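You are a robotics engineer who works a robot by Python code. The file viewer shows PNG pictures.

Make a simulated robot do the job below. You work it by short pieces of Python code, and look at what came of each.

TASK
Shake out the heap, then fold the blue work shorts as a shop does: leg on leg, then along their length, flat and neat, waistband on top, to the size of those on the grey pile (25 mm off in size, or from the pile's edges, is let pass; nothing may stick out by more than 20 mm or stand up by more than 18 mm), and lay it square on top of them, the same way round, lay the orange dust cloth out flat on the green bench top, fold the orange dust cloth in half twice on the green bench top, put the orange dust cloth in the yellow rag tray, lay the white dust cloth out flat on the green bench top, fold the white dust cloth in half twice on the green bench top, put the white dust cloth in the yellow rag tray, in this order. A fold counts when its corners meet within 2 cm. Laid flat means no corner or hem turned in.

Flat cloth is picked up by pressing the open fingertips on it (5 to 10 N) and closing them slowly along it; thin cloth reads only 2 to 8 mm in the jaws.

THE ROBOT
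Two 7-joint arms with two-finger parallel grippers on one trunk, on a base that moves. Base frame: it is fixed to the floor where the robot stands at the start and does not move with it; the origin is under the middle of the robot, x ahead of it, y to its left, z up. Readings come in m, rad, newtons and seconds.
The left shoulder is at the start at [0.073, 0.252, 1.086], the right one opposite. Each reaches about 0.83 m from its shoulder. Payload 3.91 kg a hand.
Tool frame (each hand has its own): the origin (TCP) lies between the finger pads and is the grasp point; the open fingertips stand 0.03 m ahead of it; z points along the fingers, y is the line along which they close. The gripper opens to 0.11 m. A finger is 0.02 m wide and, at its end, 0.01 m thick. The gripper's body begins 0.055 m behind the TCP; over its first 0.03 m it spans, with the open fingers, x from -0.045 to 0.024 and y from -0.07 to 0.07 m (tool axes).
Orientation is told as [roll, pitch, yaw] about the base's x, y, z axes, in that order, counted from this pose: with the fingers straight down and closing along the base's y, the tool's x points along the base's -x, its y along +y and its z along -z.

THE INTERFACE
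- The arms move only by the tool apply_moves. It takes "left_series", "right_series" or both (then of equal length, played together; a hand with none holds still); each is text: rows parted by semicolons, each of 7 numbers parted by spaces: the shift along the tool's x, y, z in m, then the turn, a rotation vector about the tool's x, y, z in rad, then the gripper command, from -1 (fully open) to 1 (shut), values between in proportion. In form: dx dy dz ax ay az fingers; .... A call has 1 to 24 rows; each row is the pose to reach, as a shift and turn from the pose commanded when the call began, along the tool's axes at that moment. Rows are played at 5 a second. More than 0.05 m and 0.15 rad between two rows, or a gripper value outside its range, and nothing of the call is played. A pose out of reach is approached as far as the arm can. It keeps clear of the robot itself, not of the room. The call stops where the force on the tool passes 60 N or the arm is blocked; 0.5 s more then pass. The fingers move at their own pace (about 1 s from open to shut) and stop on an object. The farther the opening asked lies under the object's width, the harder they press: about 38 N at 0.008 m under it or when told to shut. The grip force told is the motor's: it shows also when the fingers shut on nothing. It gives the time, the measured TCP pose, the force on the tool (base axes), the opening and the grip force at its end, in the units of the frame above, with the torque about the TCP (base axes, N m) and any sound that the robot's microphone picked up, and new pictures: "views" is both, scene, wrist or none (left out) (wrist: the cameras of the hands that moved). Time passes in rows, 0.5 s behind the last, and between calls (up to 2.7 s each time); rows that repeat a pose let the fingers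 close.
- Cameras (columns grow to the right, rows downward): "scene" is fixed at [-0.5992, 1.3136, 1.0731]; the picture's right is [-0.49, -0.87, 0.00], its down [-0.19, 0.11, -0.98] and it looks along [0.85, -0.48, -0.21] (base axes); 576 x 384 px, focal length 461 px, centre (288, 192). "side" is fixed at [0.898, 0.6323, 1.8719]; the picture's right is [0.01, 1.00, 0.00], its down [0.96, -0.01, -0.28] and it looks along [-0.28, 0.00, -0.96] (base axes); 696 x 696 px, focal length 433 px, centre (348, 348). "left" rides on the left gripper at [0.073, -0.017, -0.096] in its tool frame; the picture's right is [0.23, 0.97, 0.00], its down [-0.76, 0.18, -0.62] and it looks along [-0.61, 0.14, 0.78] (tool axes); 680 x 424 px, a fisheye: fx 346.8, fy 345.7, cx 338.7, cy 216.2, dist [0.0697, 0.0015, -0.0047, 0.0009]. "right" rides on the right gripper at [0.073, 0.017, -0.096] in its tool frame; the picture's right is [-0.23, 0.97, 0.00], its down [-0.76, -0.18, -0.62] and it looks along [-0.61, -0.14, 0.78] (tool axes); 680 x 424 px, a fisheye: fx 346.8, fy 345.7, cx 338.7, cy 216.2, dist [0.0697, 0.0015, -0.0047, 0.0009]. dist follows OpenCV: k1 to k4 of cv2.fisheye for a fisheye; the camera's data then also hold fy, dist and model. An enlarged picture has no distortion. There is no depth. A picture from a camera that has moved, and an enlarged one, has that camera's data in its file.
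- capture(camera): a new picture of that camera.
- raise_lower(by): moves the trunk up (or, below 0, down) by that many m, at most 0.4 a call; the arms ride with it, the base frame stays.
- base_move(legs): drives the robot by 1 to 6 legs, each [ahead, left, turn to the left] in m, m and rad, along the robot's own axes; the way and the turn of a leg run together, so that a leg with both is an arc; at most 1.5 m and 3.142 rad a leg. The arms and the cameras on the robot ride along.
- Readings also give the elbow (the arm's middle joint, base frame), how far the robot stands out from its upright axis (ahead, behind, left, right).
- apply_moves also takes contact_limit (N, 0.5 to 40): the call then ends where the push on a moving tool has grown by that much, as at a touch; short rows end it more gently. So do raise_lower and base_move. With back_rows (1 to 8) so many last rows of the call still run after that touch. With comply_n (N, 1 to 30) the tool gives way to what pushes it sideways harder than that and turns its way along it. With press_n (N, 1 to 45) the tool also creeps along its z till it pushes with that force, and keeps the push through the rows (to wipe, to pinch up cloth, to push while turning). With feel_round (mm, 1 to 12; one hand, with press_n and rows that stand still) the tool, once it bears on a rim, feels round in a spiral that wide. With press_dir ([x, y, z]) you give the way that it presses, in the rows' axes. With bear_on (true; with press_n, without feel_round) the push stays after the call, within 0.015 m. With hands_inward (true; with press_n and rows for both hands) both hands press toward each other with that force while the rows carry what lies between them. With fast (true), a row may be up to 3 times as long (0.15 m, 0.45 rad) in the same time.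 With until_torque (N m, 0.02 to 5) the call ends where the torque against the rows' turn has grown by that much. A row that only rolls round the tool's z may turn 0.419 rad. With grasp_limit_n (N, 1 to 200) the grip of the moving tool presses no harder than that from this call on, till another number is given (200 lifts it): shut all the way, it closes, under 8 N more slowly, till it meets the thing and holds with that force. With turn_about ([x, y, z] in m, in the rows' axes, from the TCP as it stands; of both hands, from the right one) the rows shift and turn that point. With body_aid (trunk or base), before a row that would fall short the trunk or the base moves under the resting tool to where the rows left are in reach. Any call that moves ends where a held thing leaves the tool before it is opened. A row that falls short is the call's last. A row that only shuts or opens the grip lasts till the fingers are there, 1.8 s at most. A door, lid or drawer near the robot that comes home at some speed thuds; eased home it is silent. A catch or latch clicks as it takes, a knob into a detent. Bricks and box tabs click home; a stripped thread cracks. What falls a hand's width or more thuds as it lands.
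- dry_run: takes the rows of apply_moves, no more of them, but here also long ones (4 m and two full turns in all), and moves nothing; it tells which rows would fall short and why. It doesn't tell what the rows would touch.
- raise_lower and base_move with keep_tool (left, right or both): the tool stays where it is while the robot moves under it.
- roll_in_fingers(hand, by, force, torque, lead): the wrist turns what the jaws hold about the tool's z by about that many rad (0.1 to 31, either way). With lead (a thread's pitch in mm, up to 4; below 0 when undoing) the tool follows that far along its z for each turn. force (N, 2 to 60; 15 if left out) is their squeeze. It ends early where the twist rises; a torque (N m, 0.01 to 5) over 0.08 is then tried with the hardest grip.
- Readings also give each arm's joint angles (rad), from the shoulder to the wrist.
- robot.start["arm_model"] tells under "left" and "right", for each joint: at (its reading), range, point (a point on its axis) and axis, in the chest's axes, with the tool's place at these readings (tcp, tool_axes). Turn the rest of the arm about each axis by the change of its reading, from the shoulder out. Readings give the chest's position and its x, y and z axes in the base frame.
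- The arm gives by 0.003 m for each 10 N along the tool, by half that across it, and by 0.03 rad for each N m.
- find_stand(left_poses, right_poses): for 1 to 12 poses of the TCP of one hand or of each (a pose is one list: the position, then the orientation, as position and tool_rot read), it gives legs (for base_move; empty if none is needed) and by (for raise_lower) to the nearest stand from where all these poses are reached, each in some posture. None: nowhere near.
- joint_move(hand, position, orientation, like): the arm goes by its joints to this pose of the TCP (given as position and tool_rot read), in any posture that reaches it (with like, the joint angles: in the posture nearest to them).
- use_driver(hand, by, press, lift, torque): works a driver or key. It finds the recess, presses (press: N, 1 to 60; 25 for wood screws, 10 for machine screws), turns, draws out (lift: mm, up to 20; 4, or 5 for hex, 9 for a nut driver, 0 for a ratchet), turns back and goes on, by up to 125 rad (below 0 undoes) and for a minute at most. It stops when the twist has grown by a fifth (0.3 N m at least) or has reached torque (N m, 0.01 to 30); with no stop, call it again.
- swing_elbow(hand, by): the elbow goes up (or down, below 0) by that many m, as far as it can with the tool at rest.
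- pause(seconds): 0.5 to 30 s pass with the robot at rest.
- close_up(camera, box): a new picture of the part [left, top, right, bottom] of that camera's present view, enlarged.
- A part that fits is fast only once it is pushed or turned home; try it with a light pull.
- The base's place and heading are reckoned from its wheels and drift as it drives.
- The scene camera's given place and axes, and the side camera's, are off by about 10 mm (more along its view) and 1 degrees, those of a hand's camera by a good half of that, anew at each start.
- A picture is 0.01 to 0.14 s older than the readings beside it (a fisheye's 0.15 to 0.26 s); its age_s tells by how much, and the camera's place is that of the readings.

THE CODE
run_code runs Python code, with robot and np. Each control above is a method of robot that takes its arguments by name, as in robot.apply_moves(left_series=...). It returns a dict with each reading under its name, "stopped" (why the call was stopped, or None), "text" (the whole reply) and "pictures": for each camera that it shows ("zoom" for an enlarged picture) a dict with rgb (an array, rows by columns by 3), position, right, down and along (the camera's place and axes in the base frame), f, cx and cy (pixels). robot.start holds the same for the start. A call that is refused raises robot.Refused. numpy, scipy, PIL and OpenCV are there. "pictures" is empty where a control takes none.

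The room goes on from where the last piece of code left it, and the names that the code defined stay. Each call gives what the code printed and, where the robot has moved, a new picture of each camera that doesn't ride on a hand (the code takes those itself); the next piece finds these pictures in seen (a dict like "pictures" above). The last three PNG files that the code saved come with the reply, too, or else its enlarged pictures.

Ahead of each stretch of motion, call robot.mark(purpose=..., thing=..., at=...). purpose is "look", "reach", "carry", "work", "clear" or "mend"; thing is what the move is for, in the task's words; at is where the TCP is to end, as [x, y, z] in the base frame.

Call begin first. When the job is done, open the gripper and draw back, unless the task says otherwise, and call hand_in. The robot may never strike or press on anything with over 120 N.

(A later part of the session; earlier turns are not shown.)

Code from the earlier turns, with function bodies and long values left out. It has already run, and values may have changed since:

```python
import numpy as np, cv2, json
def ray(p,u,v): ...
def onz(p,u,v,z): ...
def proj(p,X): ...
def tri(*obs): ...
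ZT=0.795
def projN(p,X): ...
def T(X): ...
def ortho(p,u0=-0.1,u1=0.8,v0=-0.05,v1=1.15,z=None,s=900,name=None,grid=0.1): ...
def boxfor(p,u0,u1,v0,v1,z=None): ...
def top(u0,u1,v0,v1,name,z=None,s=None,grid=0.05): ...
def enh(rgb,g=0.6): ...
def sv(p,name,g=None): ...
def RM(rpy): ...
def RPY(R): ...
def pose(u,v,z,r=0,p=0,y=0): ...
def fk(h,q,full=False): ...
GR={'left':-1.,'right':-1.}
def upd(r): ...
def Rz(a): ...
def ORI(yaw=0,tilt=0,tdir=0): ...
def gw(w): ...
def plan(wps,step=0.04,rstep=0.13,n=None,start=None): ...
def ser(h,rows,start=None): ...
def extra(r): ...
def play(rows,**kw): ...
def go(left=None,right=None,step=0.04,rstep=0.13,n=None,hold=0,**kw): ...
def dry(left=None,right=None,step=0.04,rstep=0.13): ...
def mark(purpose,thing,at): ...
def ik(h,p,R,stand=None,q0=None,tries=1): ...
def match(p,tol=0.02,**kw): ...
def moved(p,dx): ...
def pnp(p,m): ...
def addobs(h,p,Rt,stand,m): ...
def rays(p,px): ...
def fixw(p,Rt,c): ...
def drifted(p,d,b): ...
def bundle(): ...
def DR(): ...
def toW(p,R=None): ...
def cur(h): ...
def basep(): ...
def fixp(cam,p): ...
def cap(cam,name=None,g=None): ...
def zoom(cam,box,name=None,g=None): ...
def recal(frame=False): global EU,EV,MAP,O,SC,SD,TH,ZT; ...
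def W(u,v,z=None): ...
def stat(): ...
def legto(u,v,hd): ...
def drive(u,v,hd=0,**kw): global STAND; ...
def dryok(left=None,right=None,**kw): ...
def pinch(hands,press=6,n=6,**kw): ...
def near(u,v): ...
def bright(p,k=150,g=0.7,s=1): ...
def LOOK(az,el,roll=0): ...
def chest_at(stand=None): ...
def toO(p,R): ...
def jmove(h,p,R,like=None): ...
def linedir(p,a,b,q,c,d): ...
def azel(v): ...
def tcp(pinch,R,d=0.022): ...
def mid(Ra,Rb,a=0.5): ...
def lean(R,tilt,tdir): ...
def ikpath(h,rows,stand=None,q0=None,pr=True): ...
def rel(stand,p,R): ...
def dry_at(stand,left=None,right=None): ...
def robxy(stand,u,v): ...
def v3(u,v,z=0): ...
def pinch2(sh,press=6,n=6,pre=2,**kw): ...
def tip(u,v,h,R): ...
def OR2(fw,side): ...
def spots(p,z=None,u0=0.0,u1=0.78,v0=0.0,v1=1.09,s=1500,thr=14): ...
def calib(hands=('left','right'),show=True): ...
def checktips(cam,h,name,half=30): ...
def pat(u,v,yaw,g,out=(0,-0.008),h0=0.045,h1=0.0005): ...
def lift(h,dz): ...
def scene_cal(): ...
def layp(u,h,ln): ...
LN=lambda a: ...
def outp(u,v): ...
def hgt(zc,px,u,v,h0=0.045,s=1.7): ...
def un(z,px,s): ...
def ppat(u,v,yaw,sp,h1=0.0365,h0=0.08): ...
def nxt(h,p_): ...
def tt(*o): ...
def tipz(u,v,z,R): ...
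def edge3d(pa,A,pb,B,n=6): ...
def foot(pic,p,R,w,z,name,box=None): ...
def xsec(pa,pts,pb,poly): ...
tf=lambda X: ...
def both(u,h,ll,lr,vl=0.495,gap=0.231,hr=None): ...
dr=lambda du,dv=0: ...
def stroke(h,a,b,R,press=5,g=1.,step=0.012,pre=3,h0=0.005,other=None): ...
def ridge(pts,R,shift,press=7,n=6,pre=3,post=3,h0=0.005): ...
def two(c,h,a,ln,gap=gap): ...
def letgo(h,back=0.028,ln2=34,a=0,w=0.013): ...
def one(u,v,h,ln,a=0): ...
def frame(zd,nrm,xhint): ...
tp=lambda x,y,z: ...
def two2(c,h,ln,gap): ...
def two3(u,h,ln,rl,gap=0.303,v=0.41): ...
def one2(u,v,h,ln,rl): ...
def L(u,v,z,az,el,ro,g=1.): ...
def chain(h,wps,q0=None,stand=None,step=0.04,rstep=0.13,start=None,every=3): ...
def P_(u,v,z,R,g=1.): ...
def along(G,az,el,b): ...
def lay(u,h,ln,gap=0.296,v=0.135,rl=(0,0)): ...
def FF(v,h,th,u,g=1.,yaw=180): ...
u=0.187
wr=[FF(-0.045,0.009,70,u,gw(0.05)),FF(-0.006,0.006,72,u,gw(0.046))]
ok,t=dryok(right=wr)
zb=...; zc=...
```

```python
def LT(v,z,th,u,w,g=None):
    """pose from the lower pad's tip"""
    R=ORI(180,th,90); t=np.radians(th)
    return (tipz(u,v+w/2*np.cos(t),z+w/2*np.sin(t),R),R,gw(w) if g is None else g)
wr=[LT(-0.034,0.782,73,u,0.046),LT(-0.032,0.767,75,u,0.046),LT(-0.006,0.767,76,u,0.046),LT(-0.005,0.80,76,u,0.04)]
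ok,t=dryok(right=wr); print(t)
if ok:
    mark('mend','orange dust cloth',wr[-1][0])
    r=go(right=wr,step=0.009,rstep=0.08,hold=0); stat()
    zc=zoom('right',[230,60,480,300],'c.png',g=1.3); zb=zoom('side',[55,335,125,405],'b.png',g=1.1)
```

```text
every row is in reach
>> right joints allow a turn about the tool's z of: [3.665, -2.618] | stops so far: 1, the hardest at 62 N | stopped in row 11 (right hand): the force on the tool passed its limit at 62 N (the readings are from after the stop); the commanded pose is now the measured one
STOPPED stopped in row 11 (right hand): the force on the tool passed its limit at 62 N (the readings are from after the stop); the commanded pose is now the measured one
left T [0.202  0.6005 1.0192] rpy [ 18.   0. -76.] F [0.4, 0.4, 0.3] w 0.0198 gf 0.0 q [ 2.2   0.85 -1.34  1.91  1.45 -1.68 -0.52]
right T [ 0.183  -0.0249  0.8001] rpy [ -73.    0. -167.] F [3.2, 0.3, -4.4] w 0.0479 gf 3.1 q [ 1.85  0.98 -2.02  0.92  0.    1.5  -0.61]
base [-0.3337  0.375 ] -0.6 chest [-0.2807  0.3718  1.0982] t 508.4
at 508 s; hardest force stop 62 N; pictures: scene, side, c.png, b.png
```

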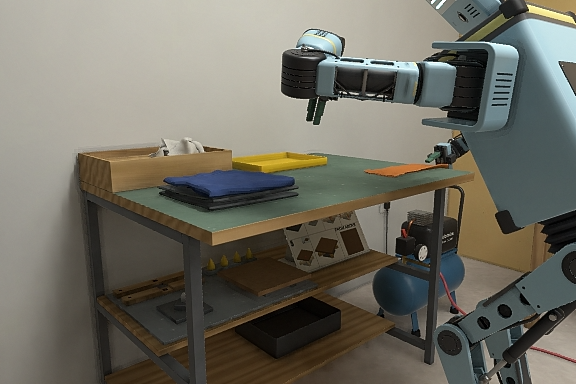

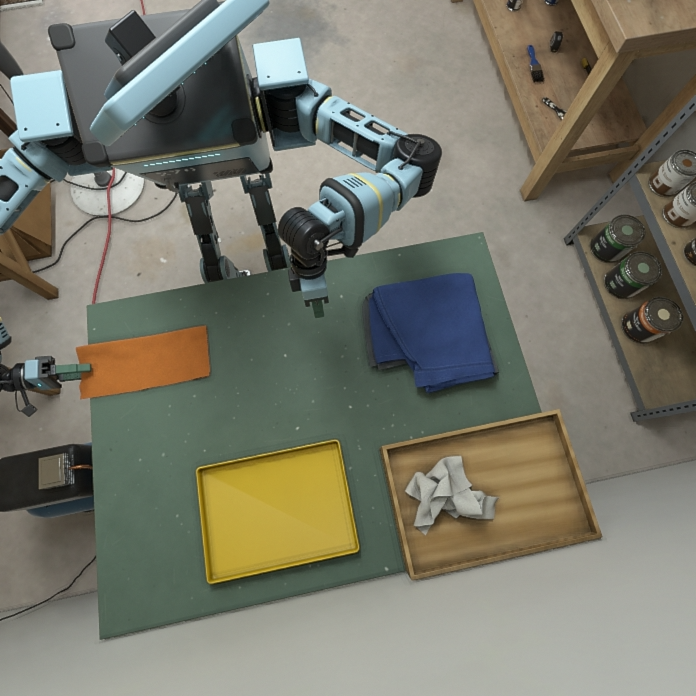

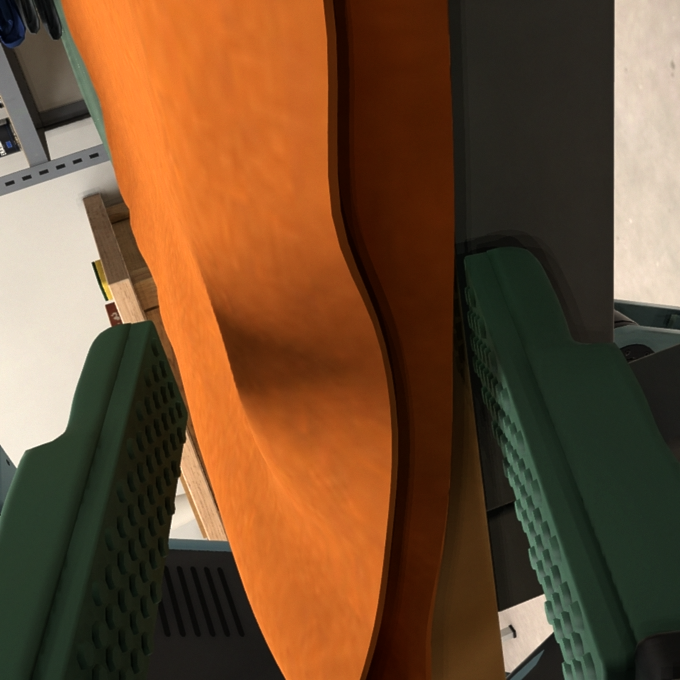

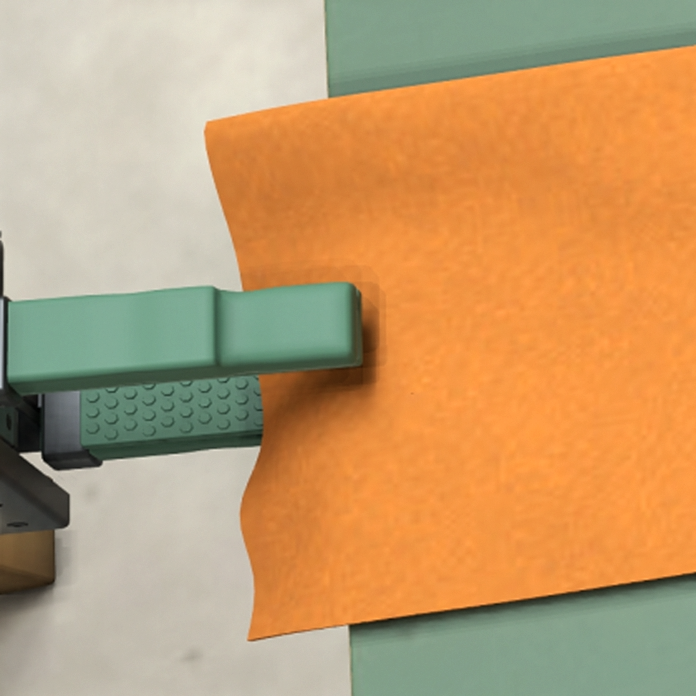

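```python
GR['right']=gw(0.046)
wr=[LT(-0.010,0.766,74,u,0.046),LT(-0.0095,0.785,74,u,0.046),LT(-0.0085,0.801,74,u,0.04)]
mark('mend','orange dust cloth',wr[-1][0])
r=go(right=wr,step=0.007,rstep=0.08,contact_limit=10); stat()
zc=zoom('right',[230,60,480,300],'c.png',g=1.3); zb=zoom('side',[55,335,125,405],'b.png',g=1.1)
```

```text
>> right joints allow a turn about the tool's z of: [3.665, -2.618] | stops so far: 1, the hardest at 62 N
left T [0.2004 0.5999 1.0185] rpy [ 18.   0. -76.] F [0.0, 0.7, 0.5] w 0.0198 gf 0.1 q [ 2.2   0.85 -1.34  1.91  1.45 -1.68 -0.52]
right T [ 0.189  -0.032   0.8277] rpy [ -74.   -1. -165.] F [0.6, 0.0, -0.3] w 0.0405 gf 0.0 q [ 1.89  0.97 -2.    0.88 -0.01  1.58 -0.56]
base [-0.3337  0.3751] -0.6 chest [-0.281   0.3724  1.0987] t 510.6
at 511 s; pictures: scene, side, c.png, b.png
```

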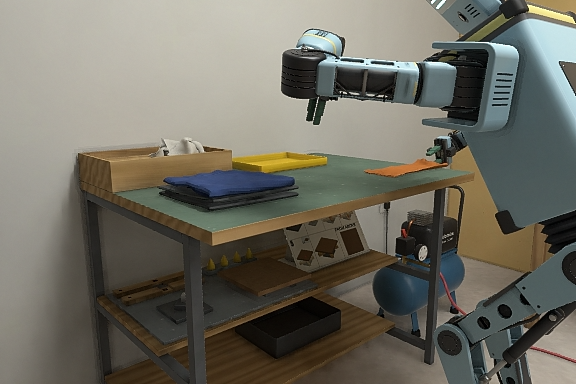

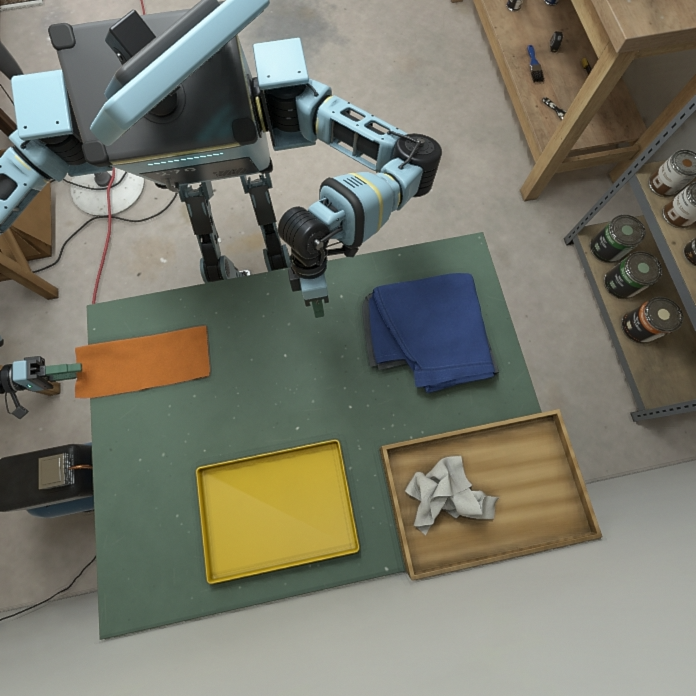

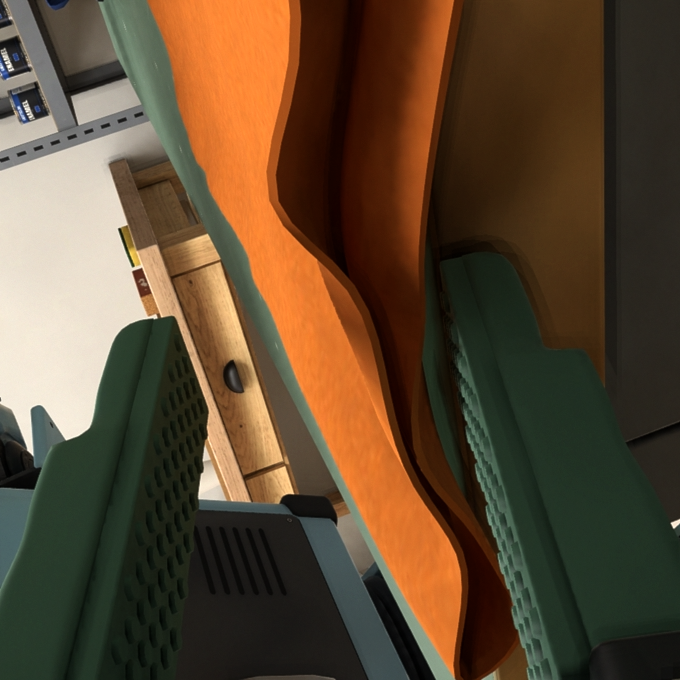

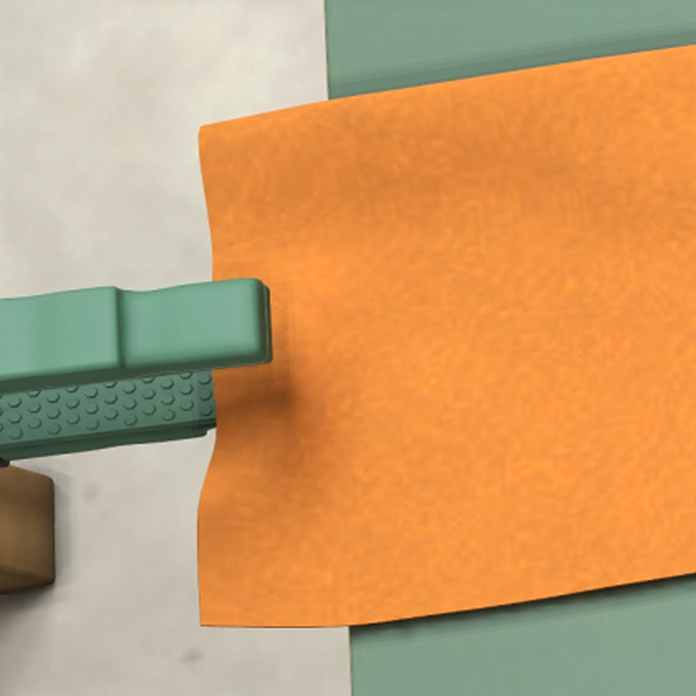

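```python
e1=FF(-0.0045,0.014,73,u,gw(0.028)); e2=FF(-0.0045,0.013,73,u,1.)
mark('work','orange dust cloth',e2[0])
r=play({'right':[e1,e2,e2]}); stat()
zc=zoom('right',[230,60,480,300],'c.png',g=1.3); zb=zoom('side',[55,335,125,405],'b.png',g=1.1)
```

```text
>> right joints allow a turn about the tool's z of: [3.665, -2.618] | stops so far: 1, the hardest at 62 N
left T [0.2005 0.5998 1.0185] rpy [ 18.   0. -76.] F [0.2, -0.1, 0.0] w 0.0198 gf 0.0 q [ 2.2   0.85 -1.34  1.91  1.45 -1.68 -0.52]
right T [ 0.1862 -0.0333  0.8235] rpy [ -73.   -0. -166.] F [0.4, -0.8, -0.1] w 0.0027 gf 37.8 q [ 1.89  0.99 -2.    0.91 -0.02  1.54 -0.56]
base [-0.3337  0.375 ] -0.6 chest [-0.281   0.3724  1.0987] t 511.4
at 512 s; pictures: scene, side, c.png, b.png
```

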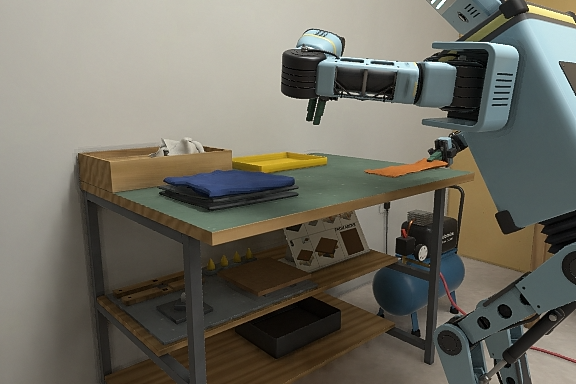

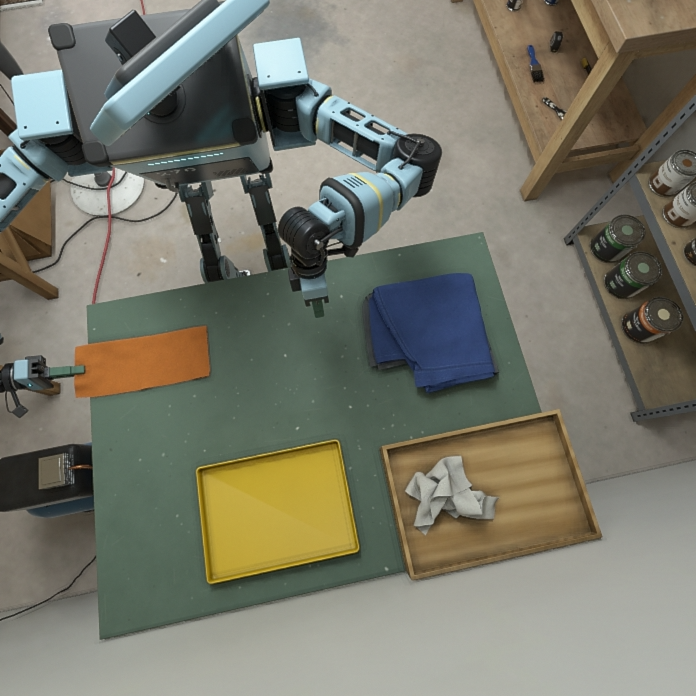

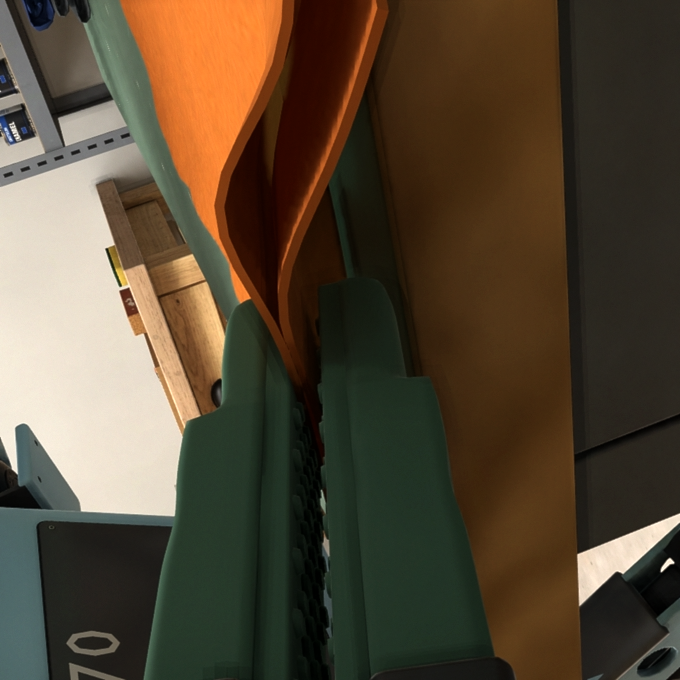

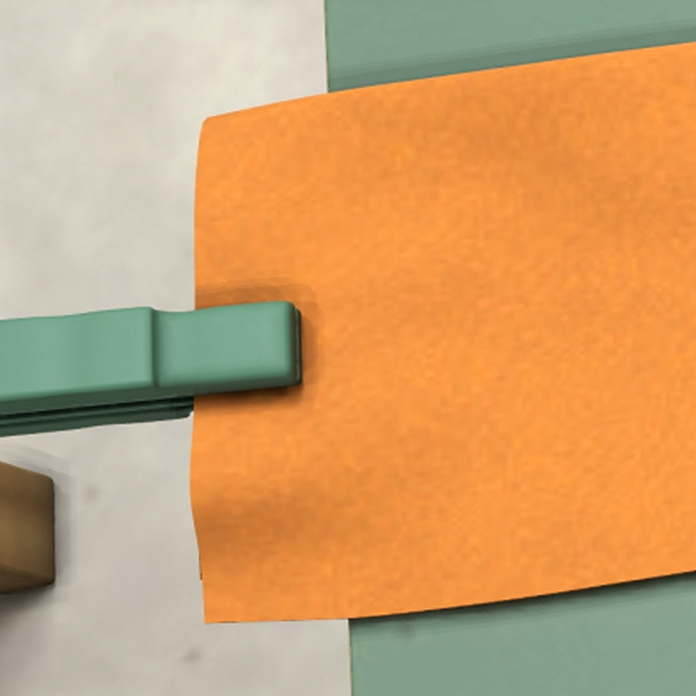

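```python
wr=[FF(0.012,0.055,58,u),FF(0.06,0.103,32,u),FF(0.135,0.122,0,u),FF(0.205,0.092,-28,u+0.001),FF(0.252,0.045,-43,u+0.002)]
ok,t=dryok(right=wr+[FF(0.277,0.018,-45,u+0.002)]); print(t)
if ok:
    mark('work','orange dust cloth',wr[-1][0])
    r=go(right=wr,step=0.018,rstep=0.1); stat()
    zb=top(0.08,0.32,0.06,0.38,'b.png'); zc=cap('right','c.png'); za=zoom('scene',[345,125,450,195],'a.png',g=1.2)
```

```text
every row is in reach
>> right joints allow a turn about the tool's z of: [1.745, -4.189] | stops so far: 1, the hardest at 62 N
left T [0.2004 0.5998 1.0185] rpy [ 18.   0. -76.] F [1.3, -0.6, -0.6] w 0.0198 gf 0.1 q [ 2.2   0.84 -1.34  1.91  1.46 -1.68 -0.52]
right T [0.1888 0.2736 0.8687] rpy [  43.    0. -166.] F [-1.0, -0.3, -0.1] w 0.0027 gf 38.1 q [ 2.4  -0.1  -2.26  1.33 -1.33  1.68  1.21]
base [-0.3337  0.375 ] -0.6 chest [-0.2808  0.3734  1.0975] t 517.3
at 517 s; pictures: scene, side, b.png, c.png, a.png
```

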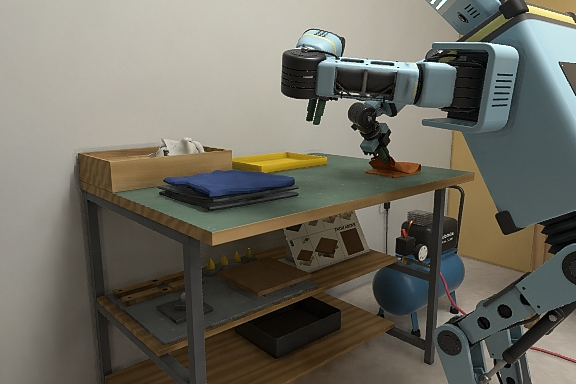

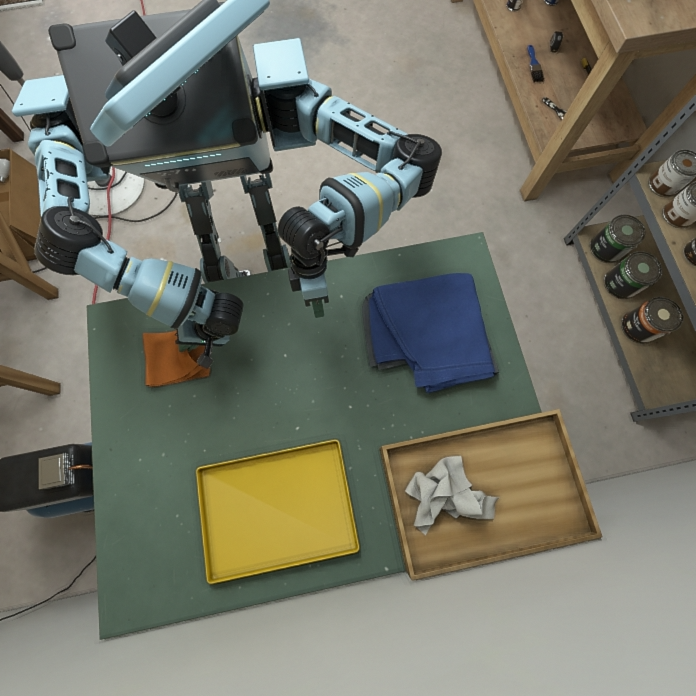

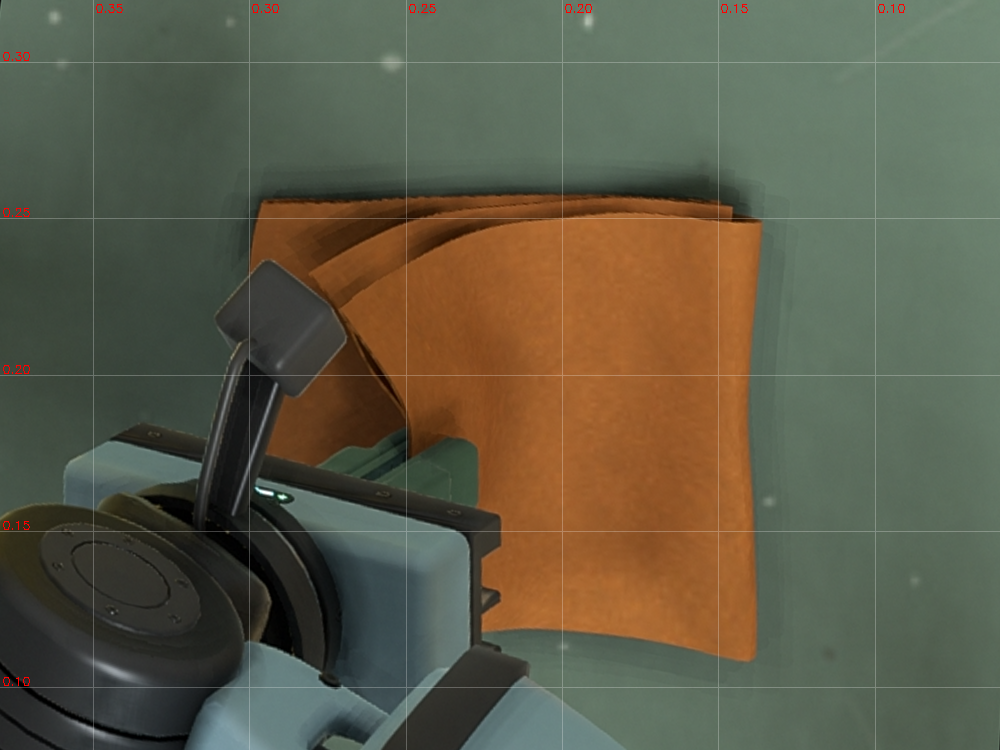

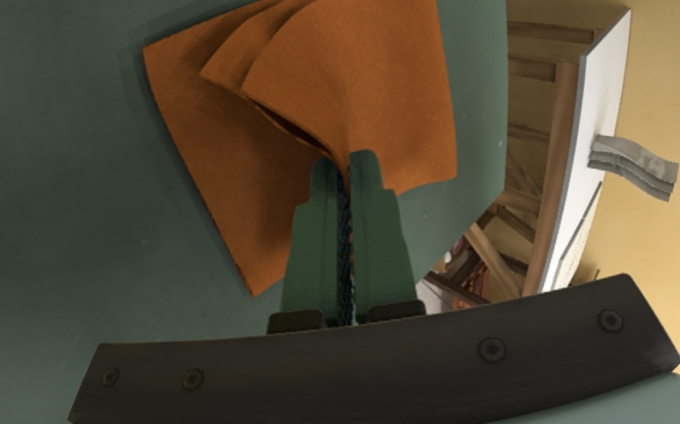

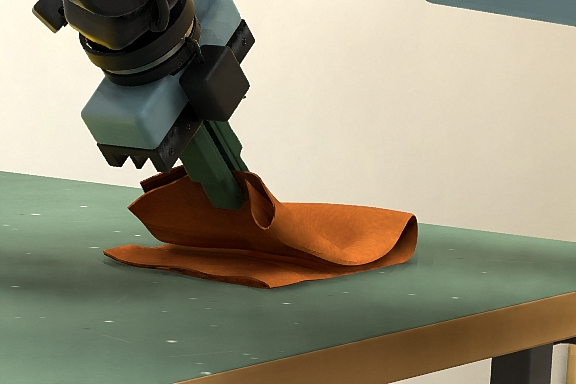

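```python
za=zoom('scene',[368,148,422,184],'a.png',g=1.3)
for X in ((0.12,0.268,0.862),(0.13,0.285,0.83),(0.13,0.25,0.83),(0.14,0.24,0.83),(0.12,0.303,0.804),(0.188,0.27,0.862),(0.115,0.14,0.81)):
    print(X,np.round(projN(za,W(*X))))
zl=zoom('left',[150,230,330,330],'c.png',g=1.3)
```

```text
(0.12, 0.268, 0.862) [357. 116.]
(0.13, 0.285, 0.83) [293. 219.]
(0.13, 0.25, 0.83) [359. 207.]
(0.14, 0.24, 0.83) [351. 201.]
(0.12, 0.303, 0.804) [282. 311.]
(0.188, 0.27, 0.862) [176.  96.]
(0.115, 0.14, 0.81) [590. 238.]
at 517 s; pictures: a.png, c.png
```

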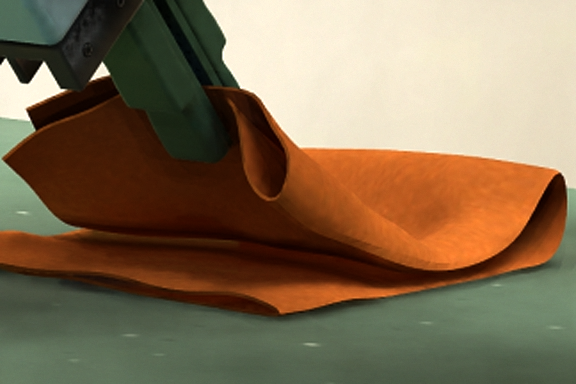

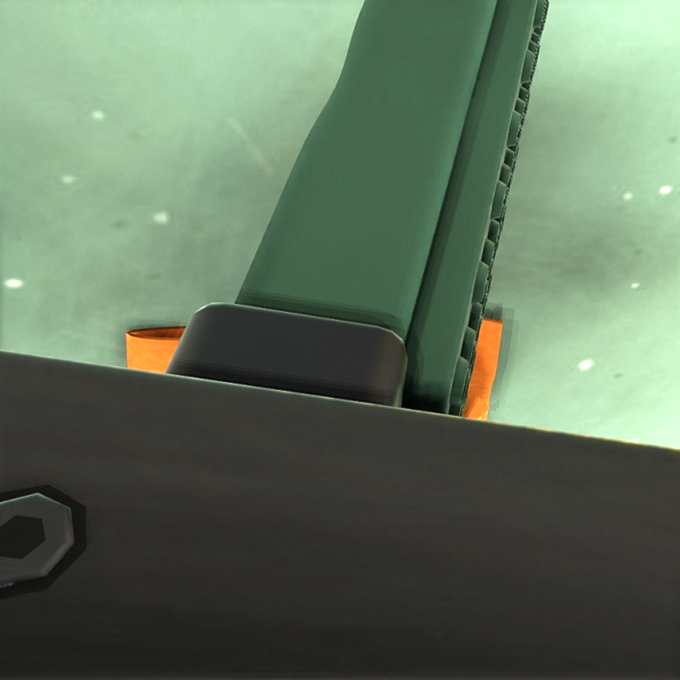

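```python
wr=[FF(0.270,0.032,-45,u+0.002),FF(0.279,0.021,-47,u+0.002)]
mark('work','orange dust cloth',wr[-1][0])
r=go(right=wr,step=0.01,rstep=0.1); stat()
zb=top(0.08,0.32,0.06,0.38,'b.png',z=ZT+0.008); zc=cap('right','c.png'); za=zoom('scene',[355,140,430,190],'a.png',g=1.3)
```

```text
>> right joints allow a turn about the tool's z of: [0.873, -4.189] | stops so far: 1, the hardest at 62 N
left T [0.2006 0.5999 1.018 ] rpy [ 18.   0. -76.] F [0.2, 0.0, -0.5] w 0.0198 gf 0.0 q [ 2.19  0.85 -1.35  1.91  1.45 -1.68 -0.52]
right T [0.1898 0.3022 0.8411] rpy [  47.   -0. -167.] F [-0.1, 0.1, 0.7] w 0.0027 gf 37.7 q [ 2.26 -0.22 -2.27  1.13 -1.38  1.78  1.2 ]
base [-0.3337  0.375 ] -0.6 chest [-0.281   0.3736  1.101 ] t 518.6
at 519 s; pictures: scene, side, b.png, c.png, a.png
```

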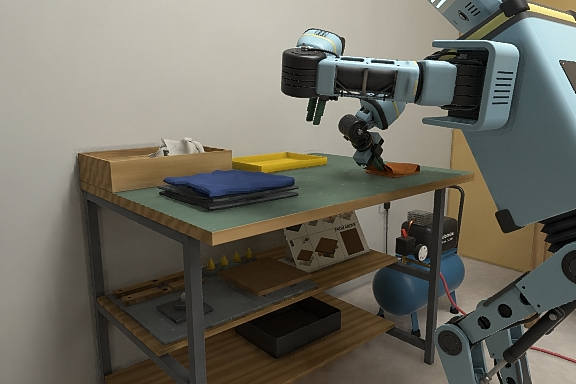

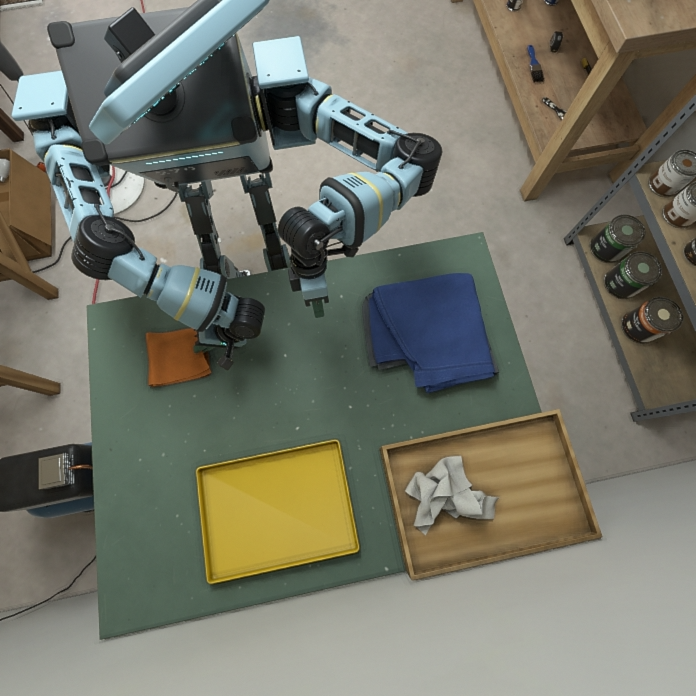

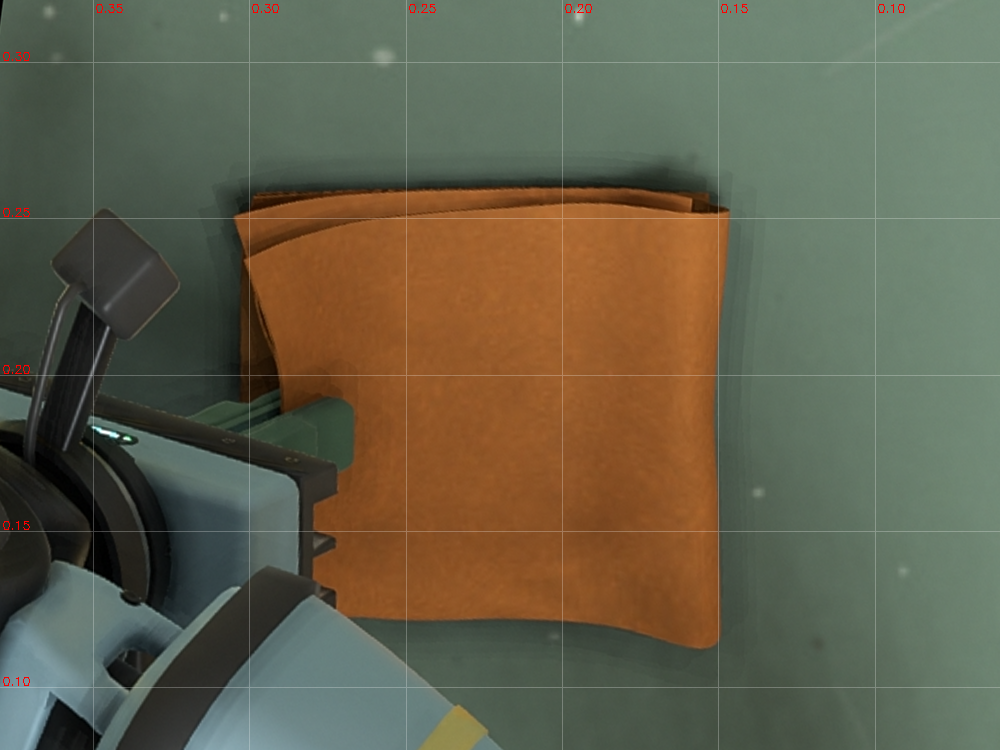

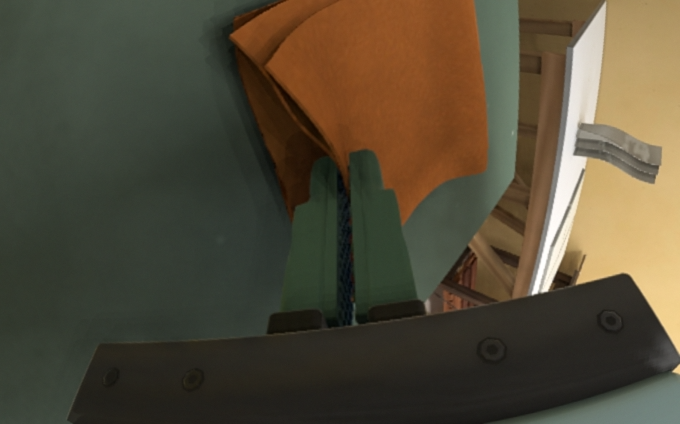

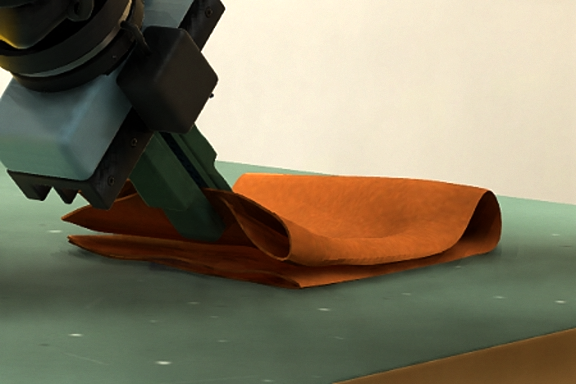

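```python
zs=zoom('side',[180,350,225,395],'b.png',g=1.2); zc=zoom('right',[215,0,375,130],'c.png',g=1.3)
```

```text
at 519 s; pictures: b.png, c.png
```

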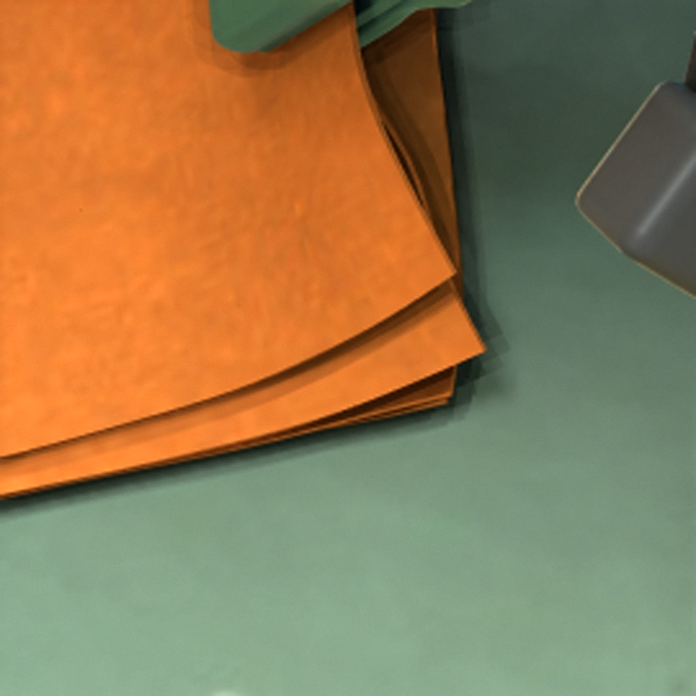

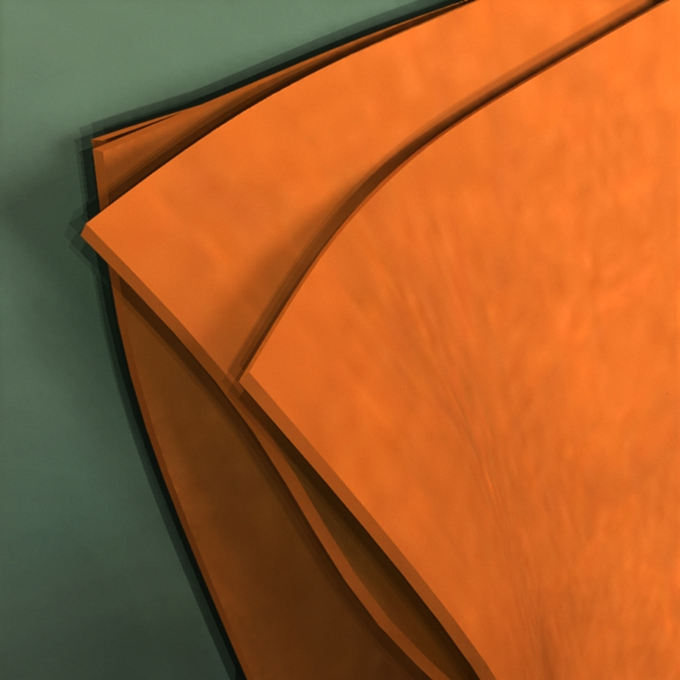

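```python
for a,b in (((446,406),(93,137)),((448,398),(94,149)),((484,349),(84,232)),((455,272),(243,378))): print(tt((zs,*a),(zc,*b)))
for X in ((0.12,0.303,0.804),(0.122,0.31,0.818),(0.122,0.302,0.818),(0.126,0.31,0.818)): print(X,np.round(projN(za,W(*X))))
```

```text
(array([0.2583, 0.2972, 0.8045]), array([0.0006, 0.0006]))
(array([0.2576, 0.2981, 0.8058]), array([0.0008, 0.0008]))
(array([0.2539, 0.308 , 0.8175]), array([0.0008, 0.0008]))
(array([0.244, 0.308, 0.83 ]), array([0.0008, 0.0008]))
(0.12, 0.303, 0.804) [303. 286.]
(0.122, 0.31, 0.818) [290. 255.]
(0.122, 0.302, 0.818) [302. 253.]
(0.126, 0.31, 0.818) [283. 254.]
at 519 s; pictures: none, as the robot has not moved
```

```python
uu=u+0.003
wr=[FF(0.271,0.026,-47,uu),FF(0.270,0.020,-47,uu)]
mark('work','orange dust cloth',wr[-1][0])
r=go(right=wr,step=0.006,rstep=0.1)
zs=zoom('side',[180,350,225,395],'b.png',g=1.2); zc=zoom('right',[215,0,375,130],'c.png',g=1.3); za=zoom('scene',[355,140,430,190],'a.png',g=1.3)
```

```text
>> right joints allow a turn about the tool's z of: [1.571, -4.189] | stops so far: 1, the hardest at 62 N
at 520 s; pictures: scene, side, b.png, c.png, a.png
```

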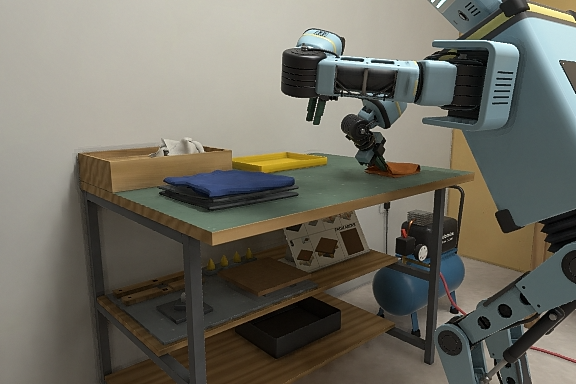

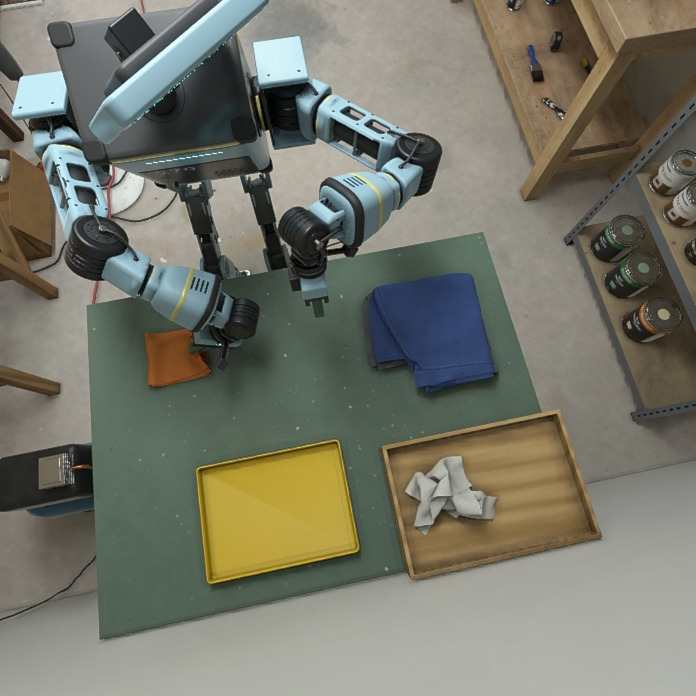

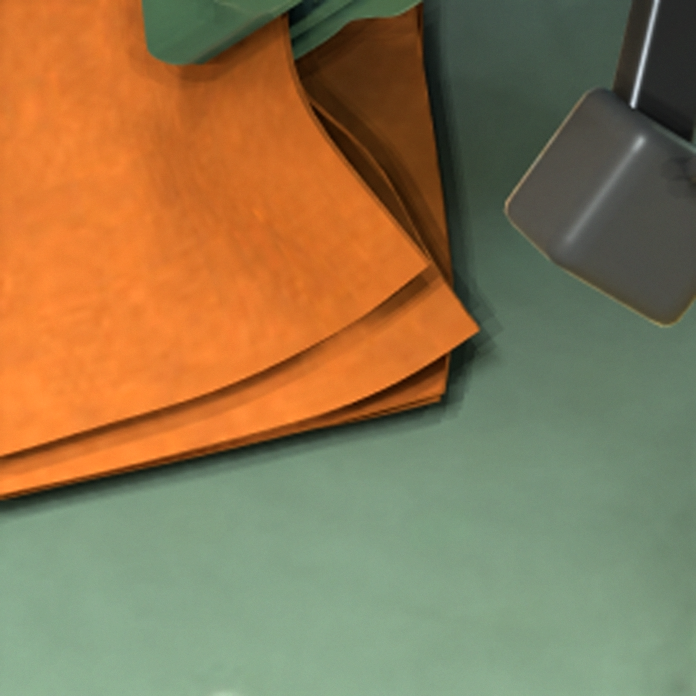

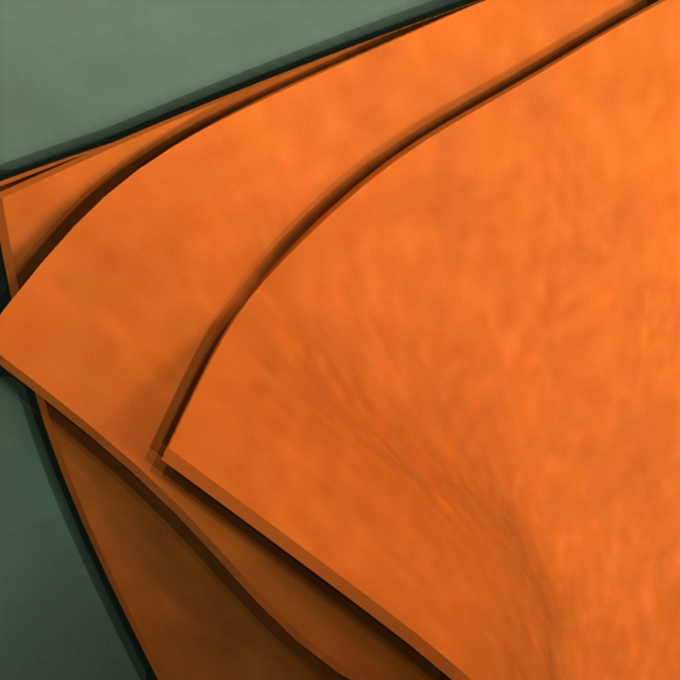

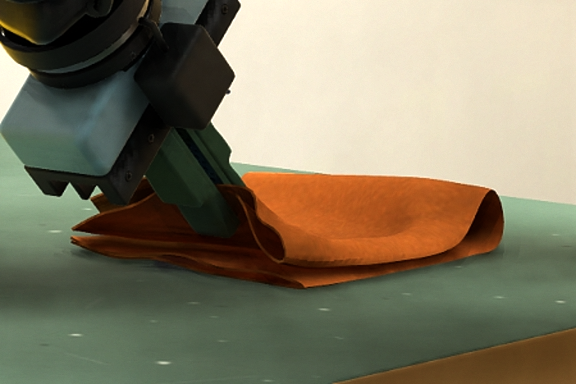

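```python
wr=[FF(0.25,0.065,-40,uu),FF(0.205,0.112,-27,uu),FF(0.215,0.08,-34,uu),FF(0.252,0.04,-44,uu),FF(0.269,0.021,-47,uu)]
mark('mend','orange dust cloth',wr[-1][0])
r=go(right=wr,step=0.016,rstep=0.1); stat()
zs=zoom('side',[180,350,225,395],'b.png',g=1.2); zc=zoom('right',[190,0,370,150],'c.png',g=1.3); za=zoom('scene',[355,140,430,190],'a.png',g=1.3)
```

```text
>> right joints allow a turn about the tool's z of: [1.745, -4.189] | stops so far: 1, the hardest at 62 N
left T [0.2004 0.5997 1.0187] rpy [ 18.   0. -76.] F [-0.3, -0.6, 0.3] w 0.0198 gf 0.1 q [ 2.19  0.85 -1.35  1.91  1.45 -1.68 -0.52]
right T [0.1915 0.2892 0.8423] rpy [  47.    0. -166.] F [0.4, -0.2, 0.4] w 0.0027 gf 38.1 q [ 2.26 -0.17 -2.25  1.19 -1.41  1.77  1.21]
base [-0.3337  0.375 ] -0.6 chest [-0.2812  0.3734  1.101 ] t 523.6
at 524 s; pictures: scene, side, b.png, c.png, a.png
```

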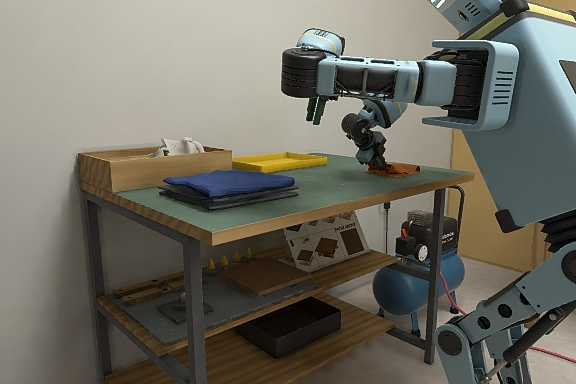

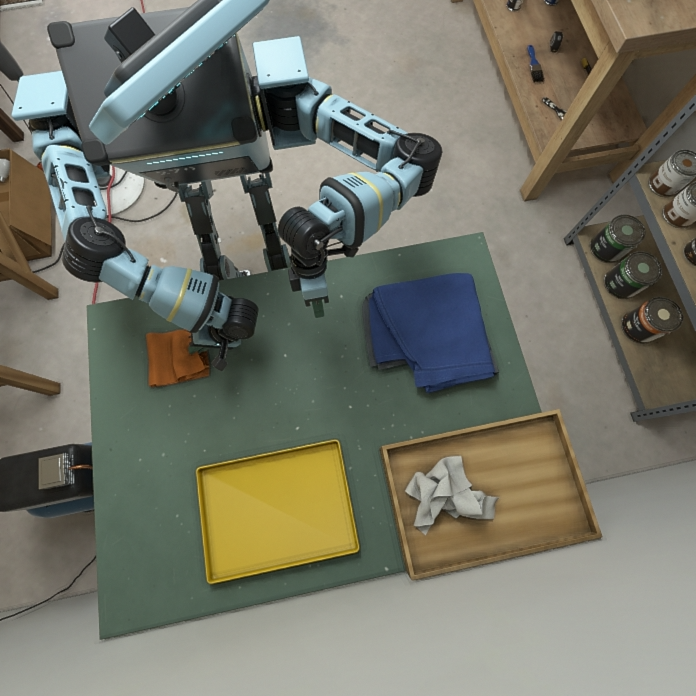

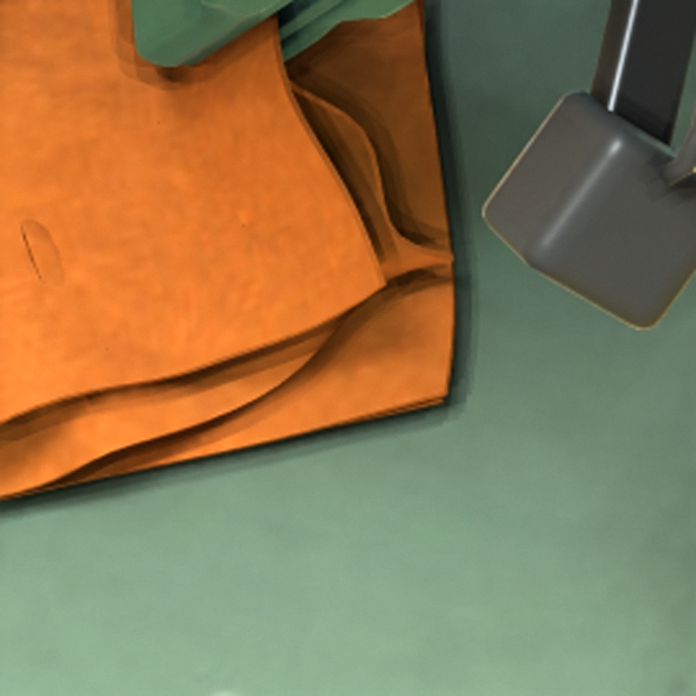

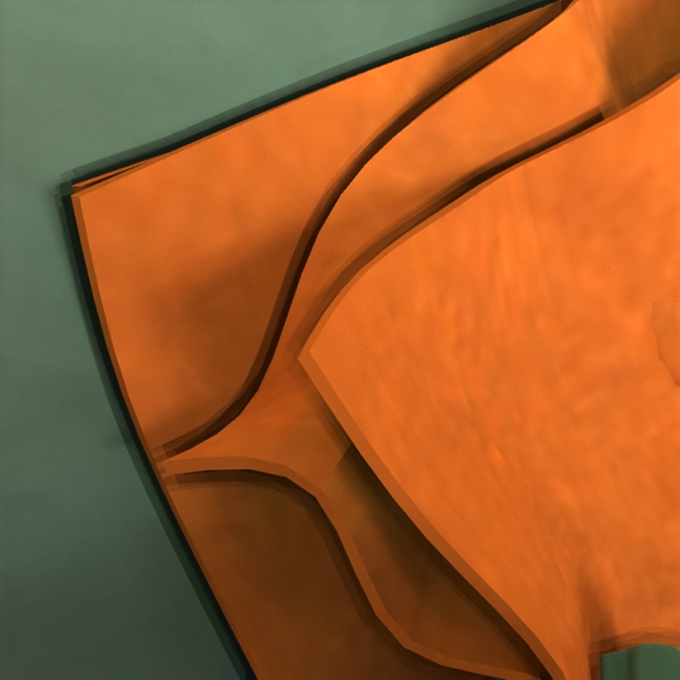

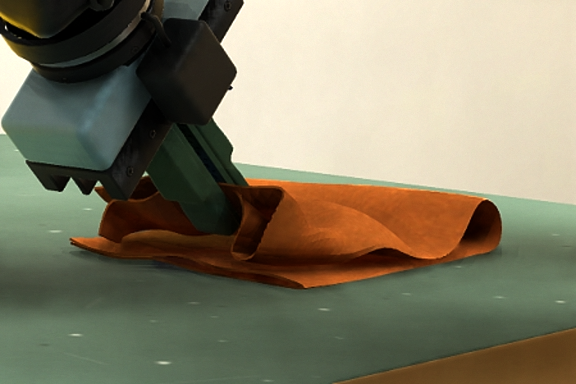

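```python
wr=[FF(0.25,0.06,-40,uu),FF(0.205,0.105,-24,uu),FF(0.135,0.125,3,u+0.001)]
mark('mend','orange dust cloth',wr[-1][0])
r=go(right=wr,step=0.018,rstep=0.1); stat()
zb=top(0.08,0.32,0.03,0.35,'b.png',z=ZT+0.004); zc=cap('right','c.png'); za=zoom('scene',[345,115,450,185],'a.png',g=1.3)
```

```text
>> right joints allow a turn about the tool's z of: [2.269, -3.84] | stops so far: 1, the hardest at 62 N
left T [0.2003 0.5998 1.0186] rpy [ 18.   0. -76.] F [-0.3, 1.0, -0.3] w 0.0198 gf 0.0 q [ 2.2   0.84 -1.34  1.91  1.46 -1.68 -0.52]
right T [0.1858 0.1357 0.9549] rpy [  -3.   -0. -166.] F [-1.1, 0.3, -0.5] w 0.0027 gf 37.8 q [ 2.53  0.77 -1.98  1.75 -1.26  1.38  0.89]
base [-0.3337  0.375 ] -0.6 chest [-0.2812  0.3731  1.0959] t 526.5
at 528 s; pictures: scene, side, b.png, c.png, a.png
```

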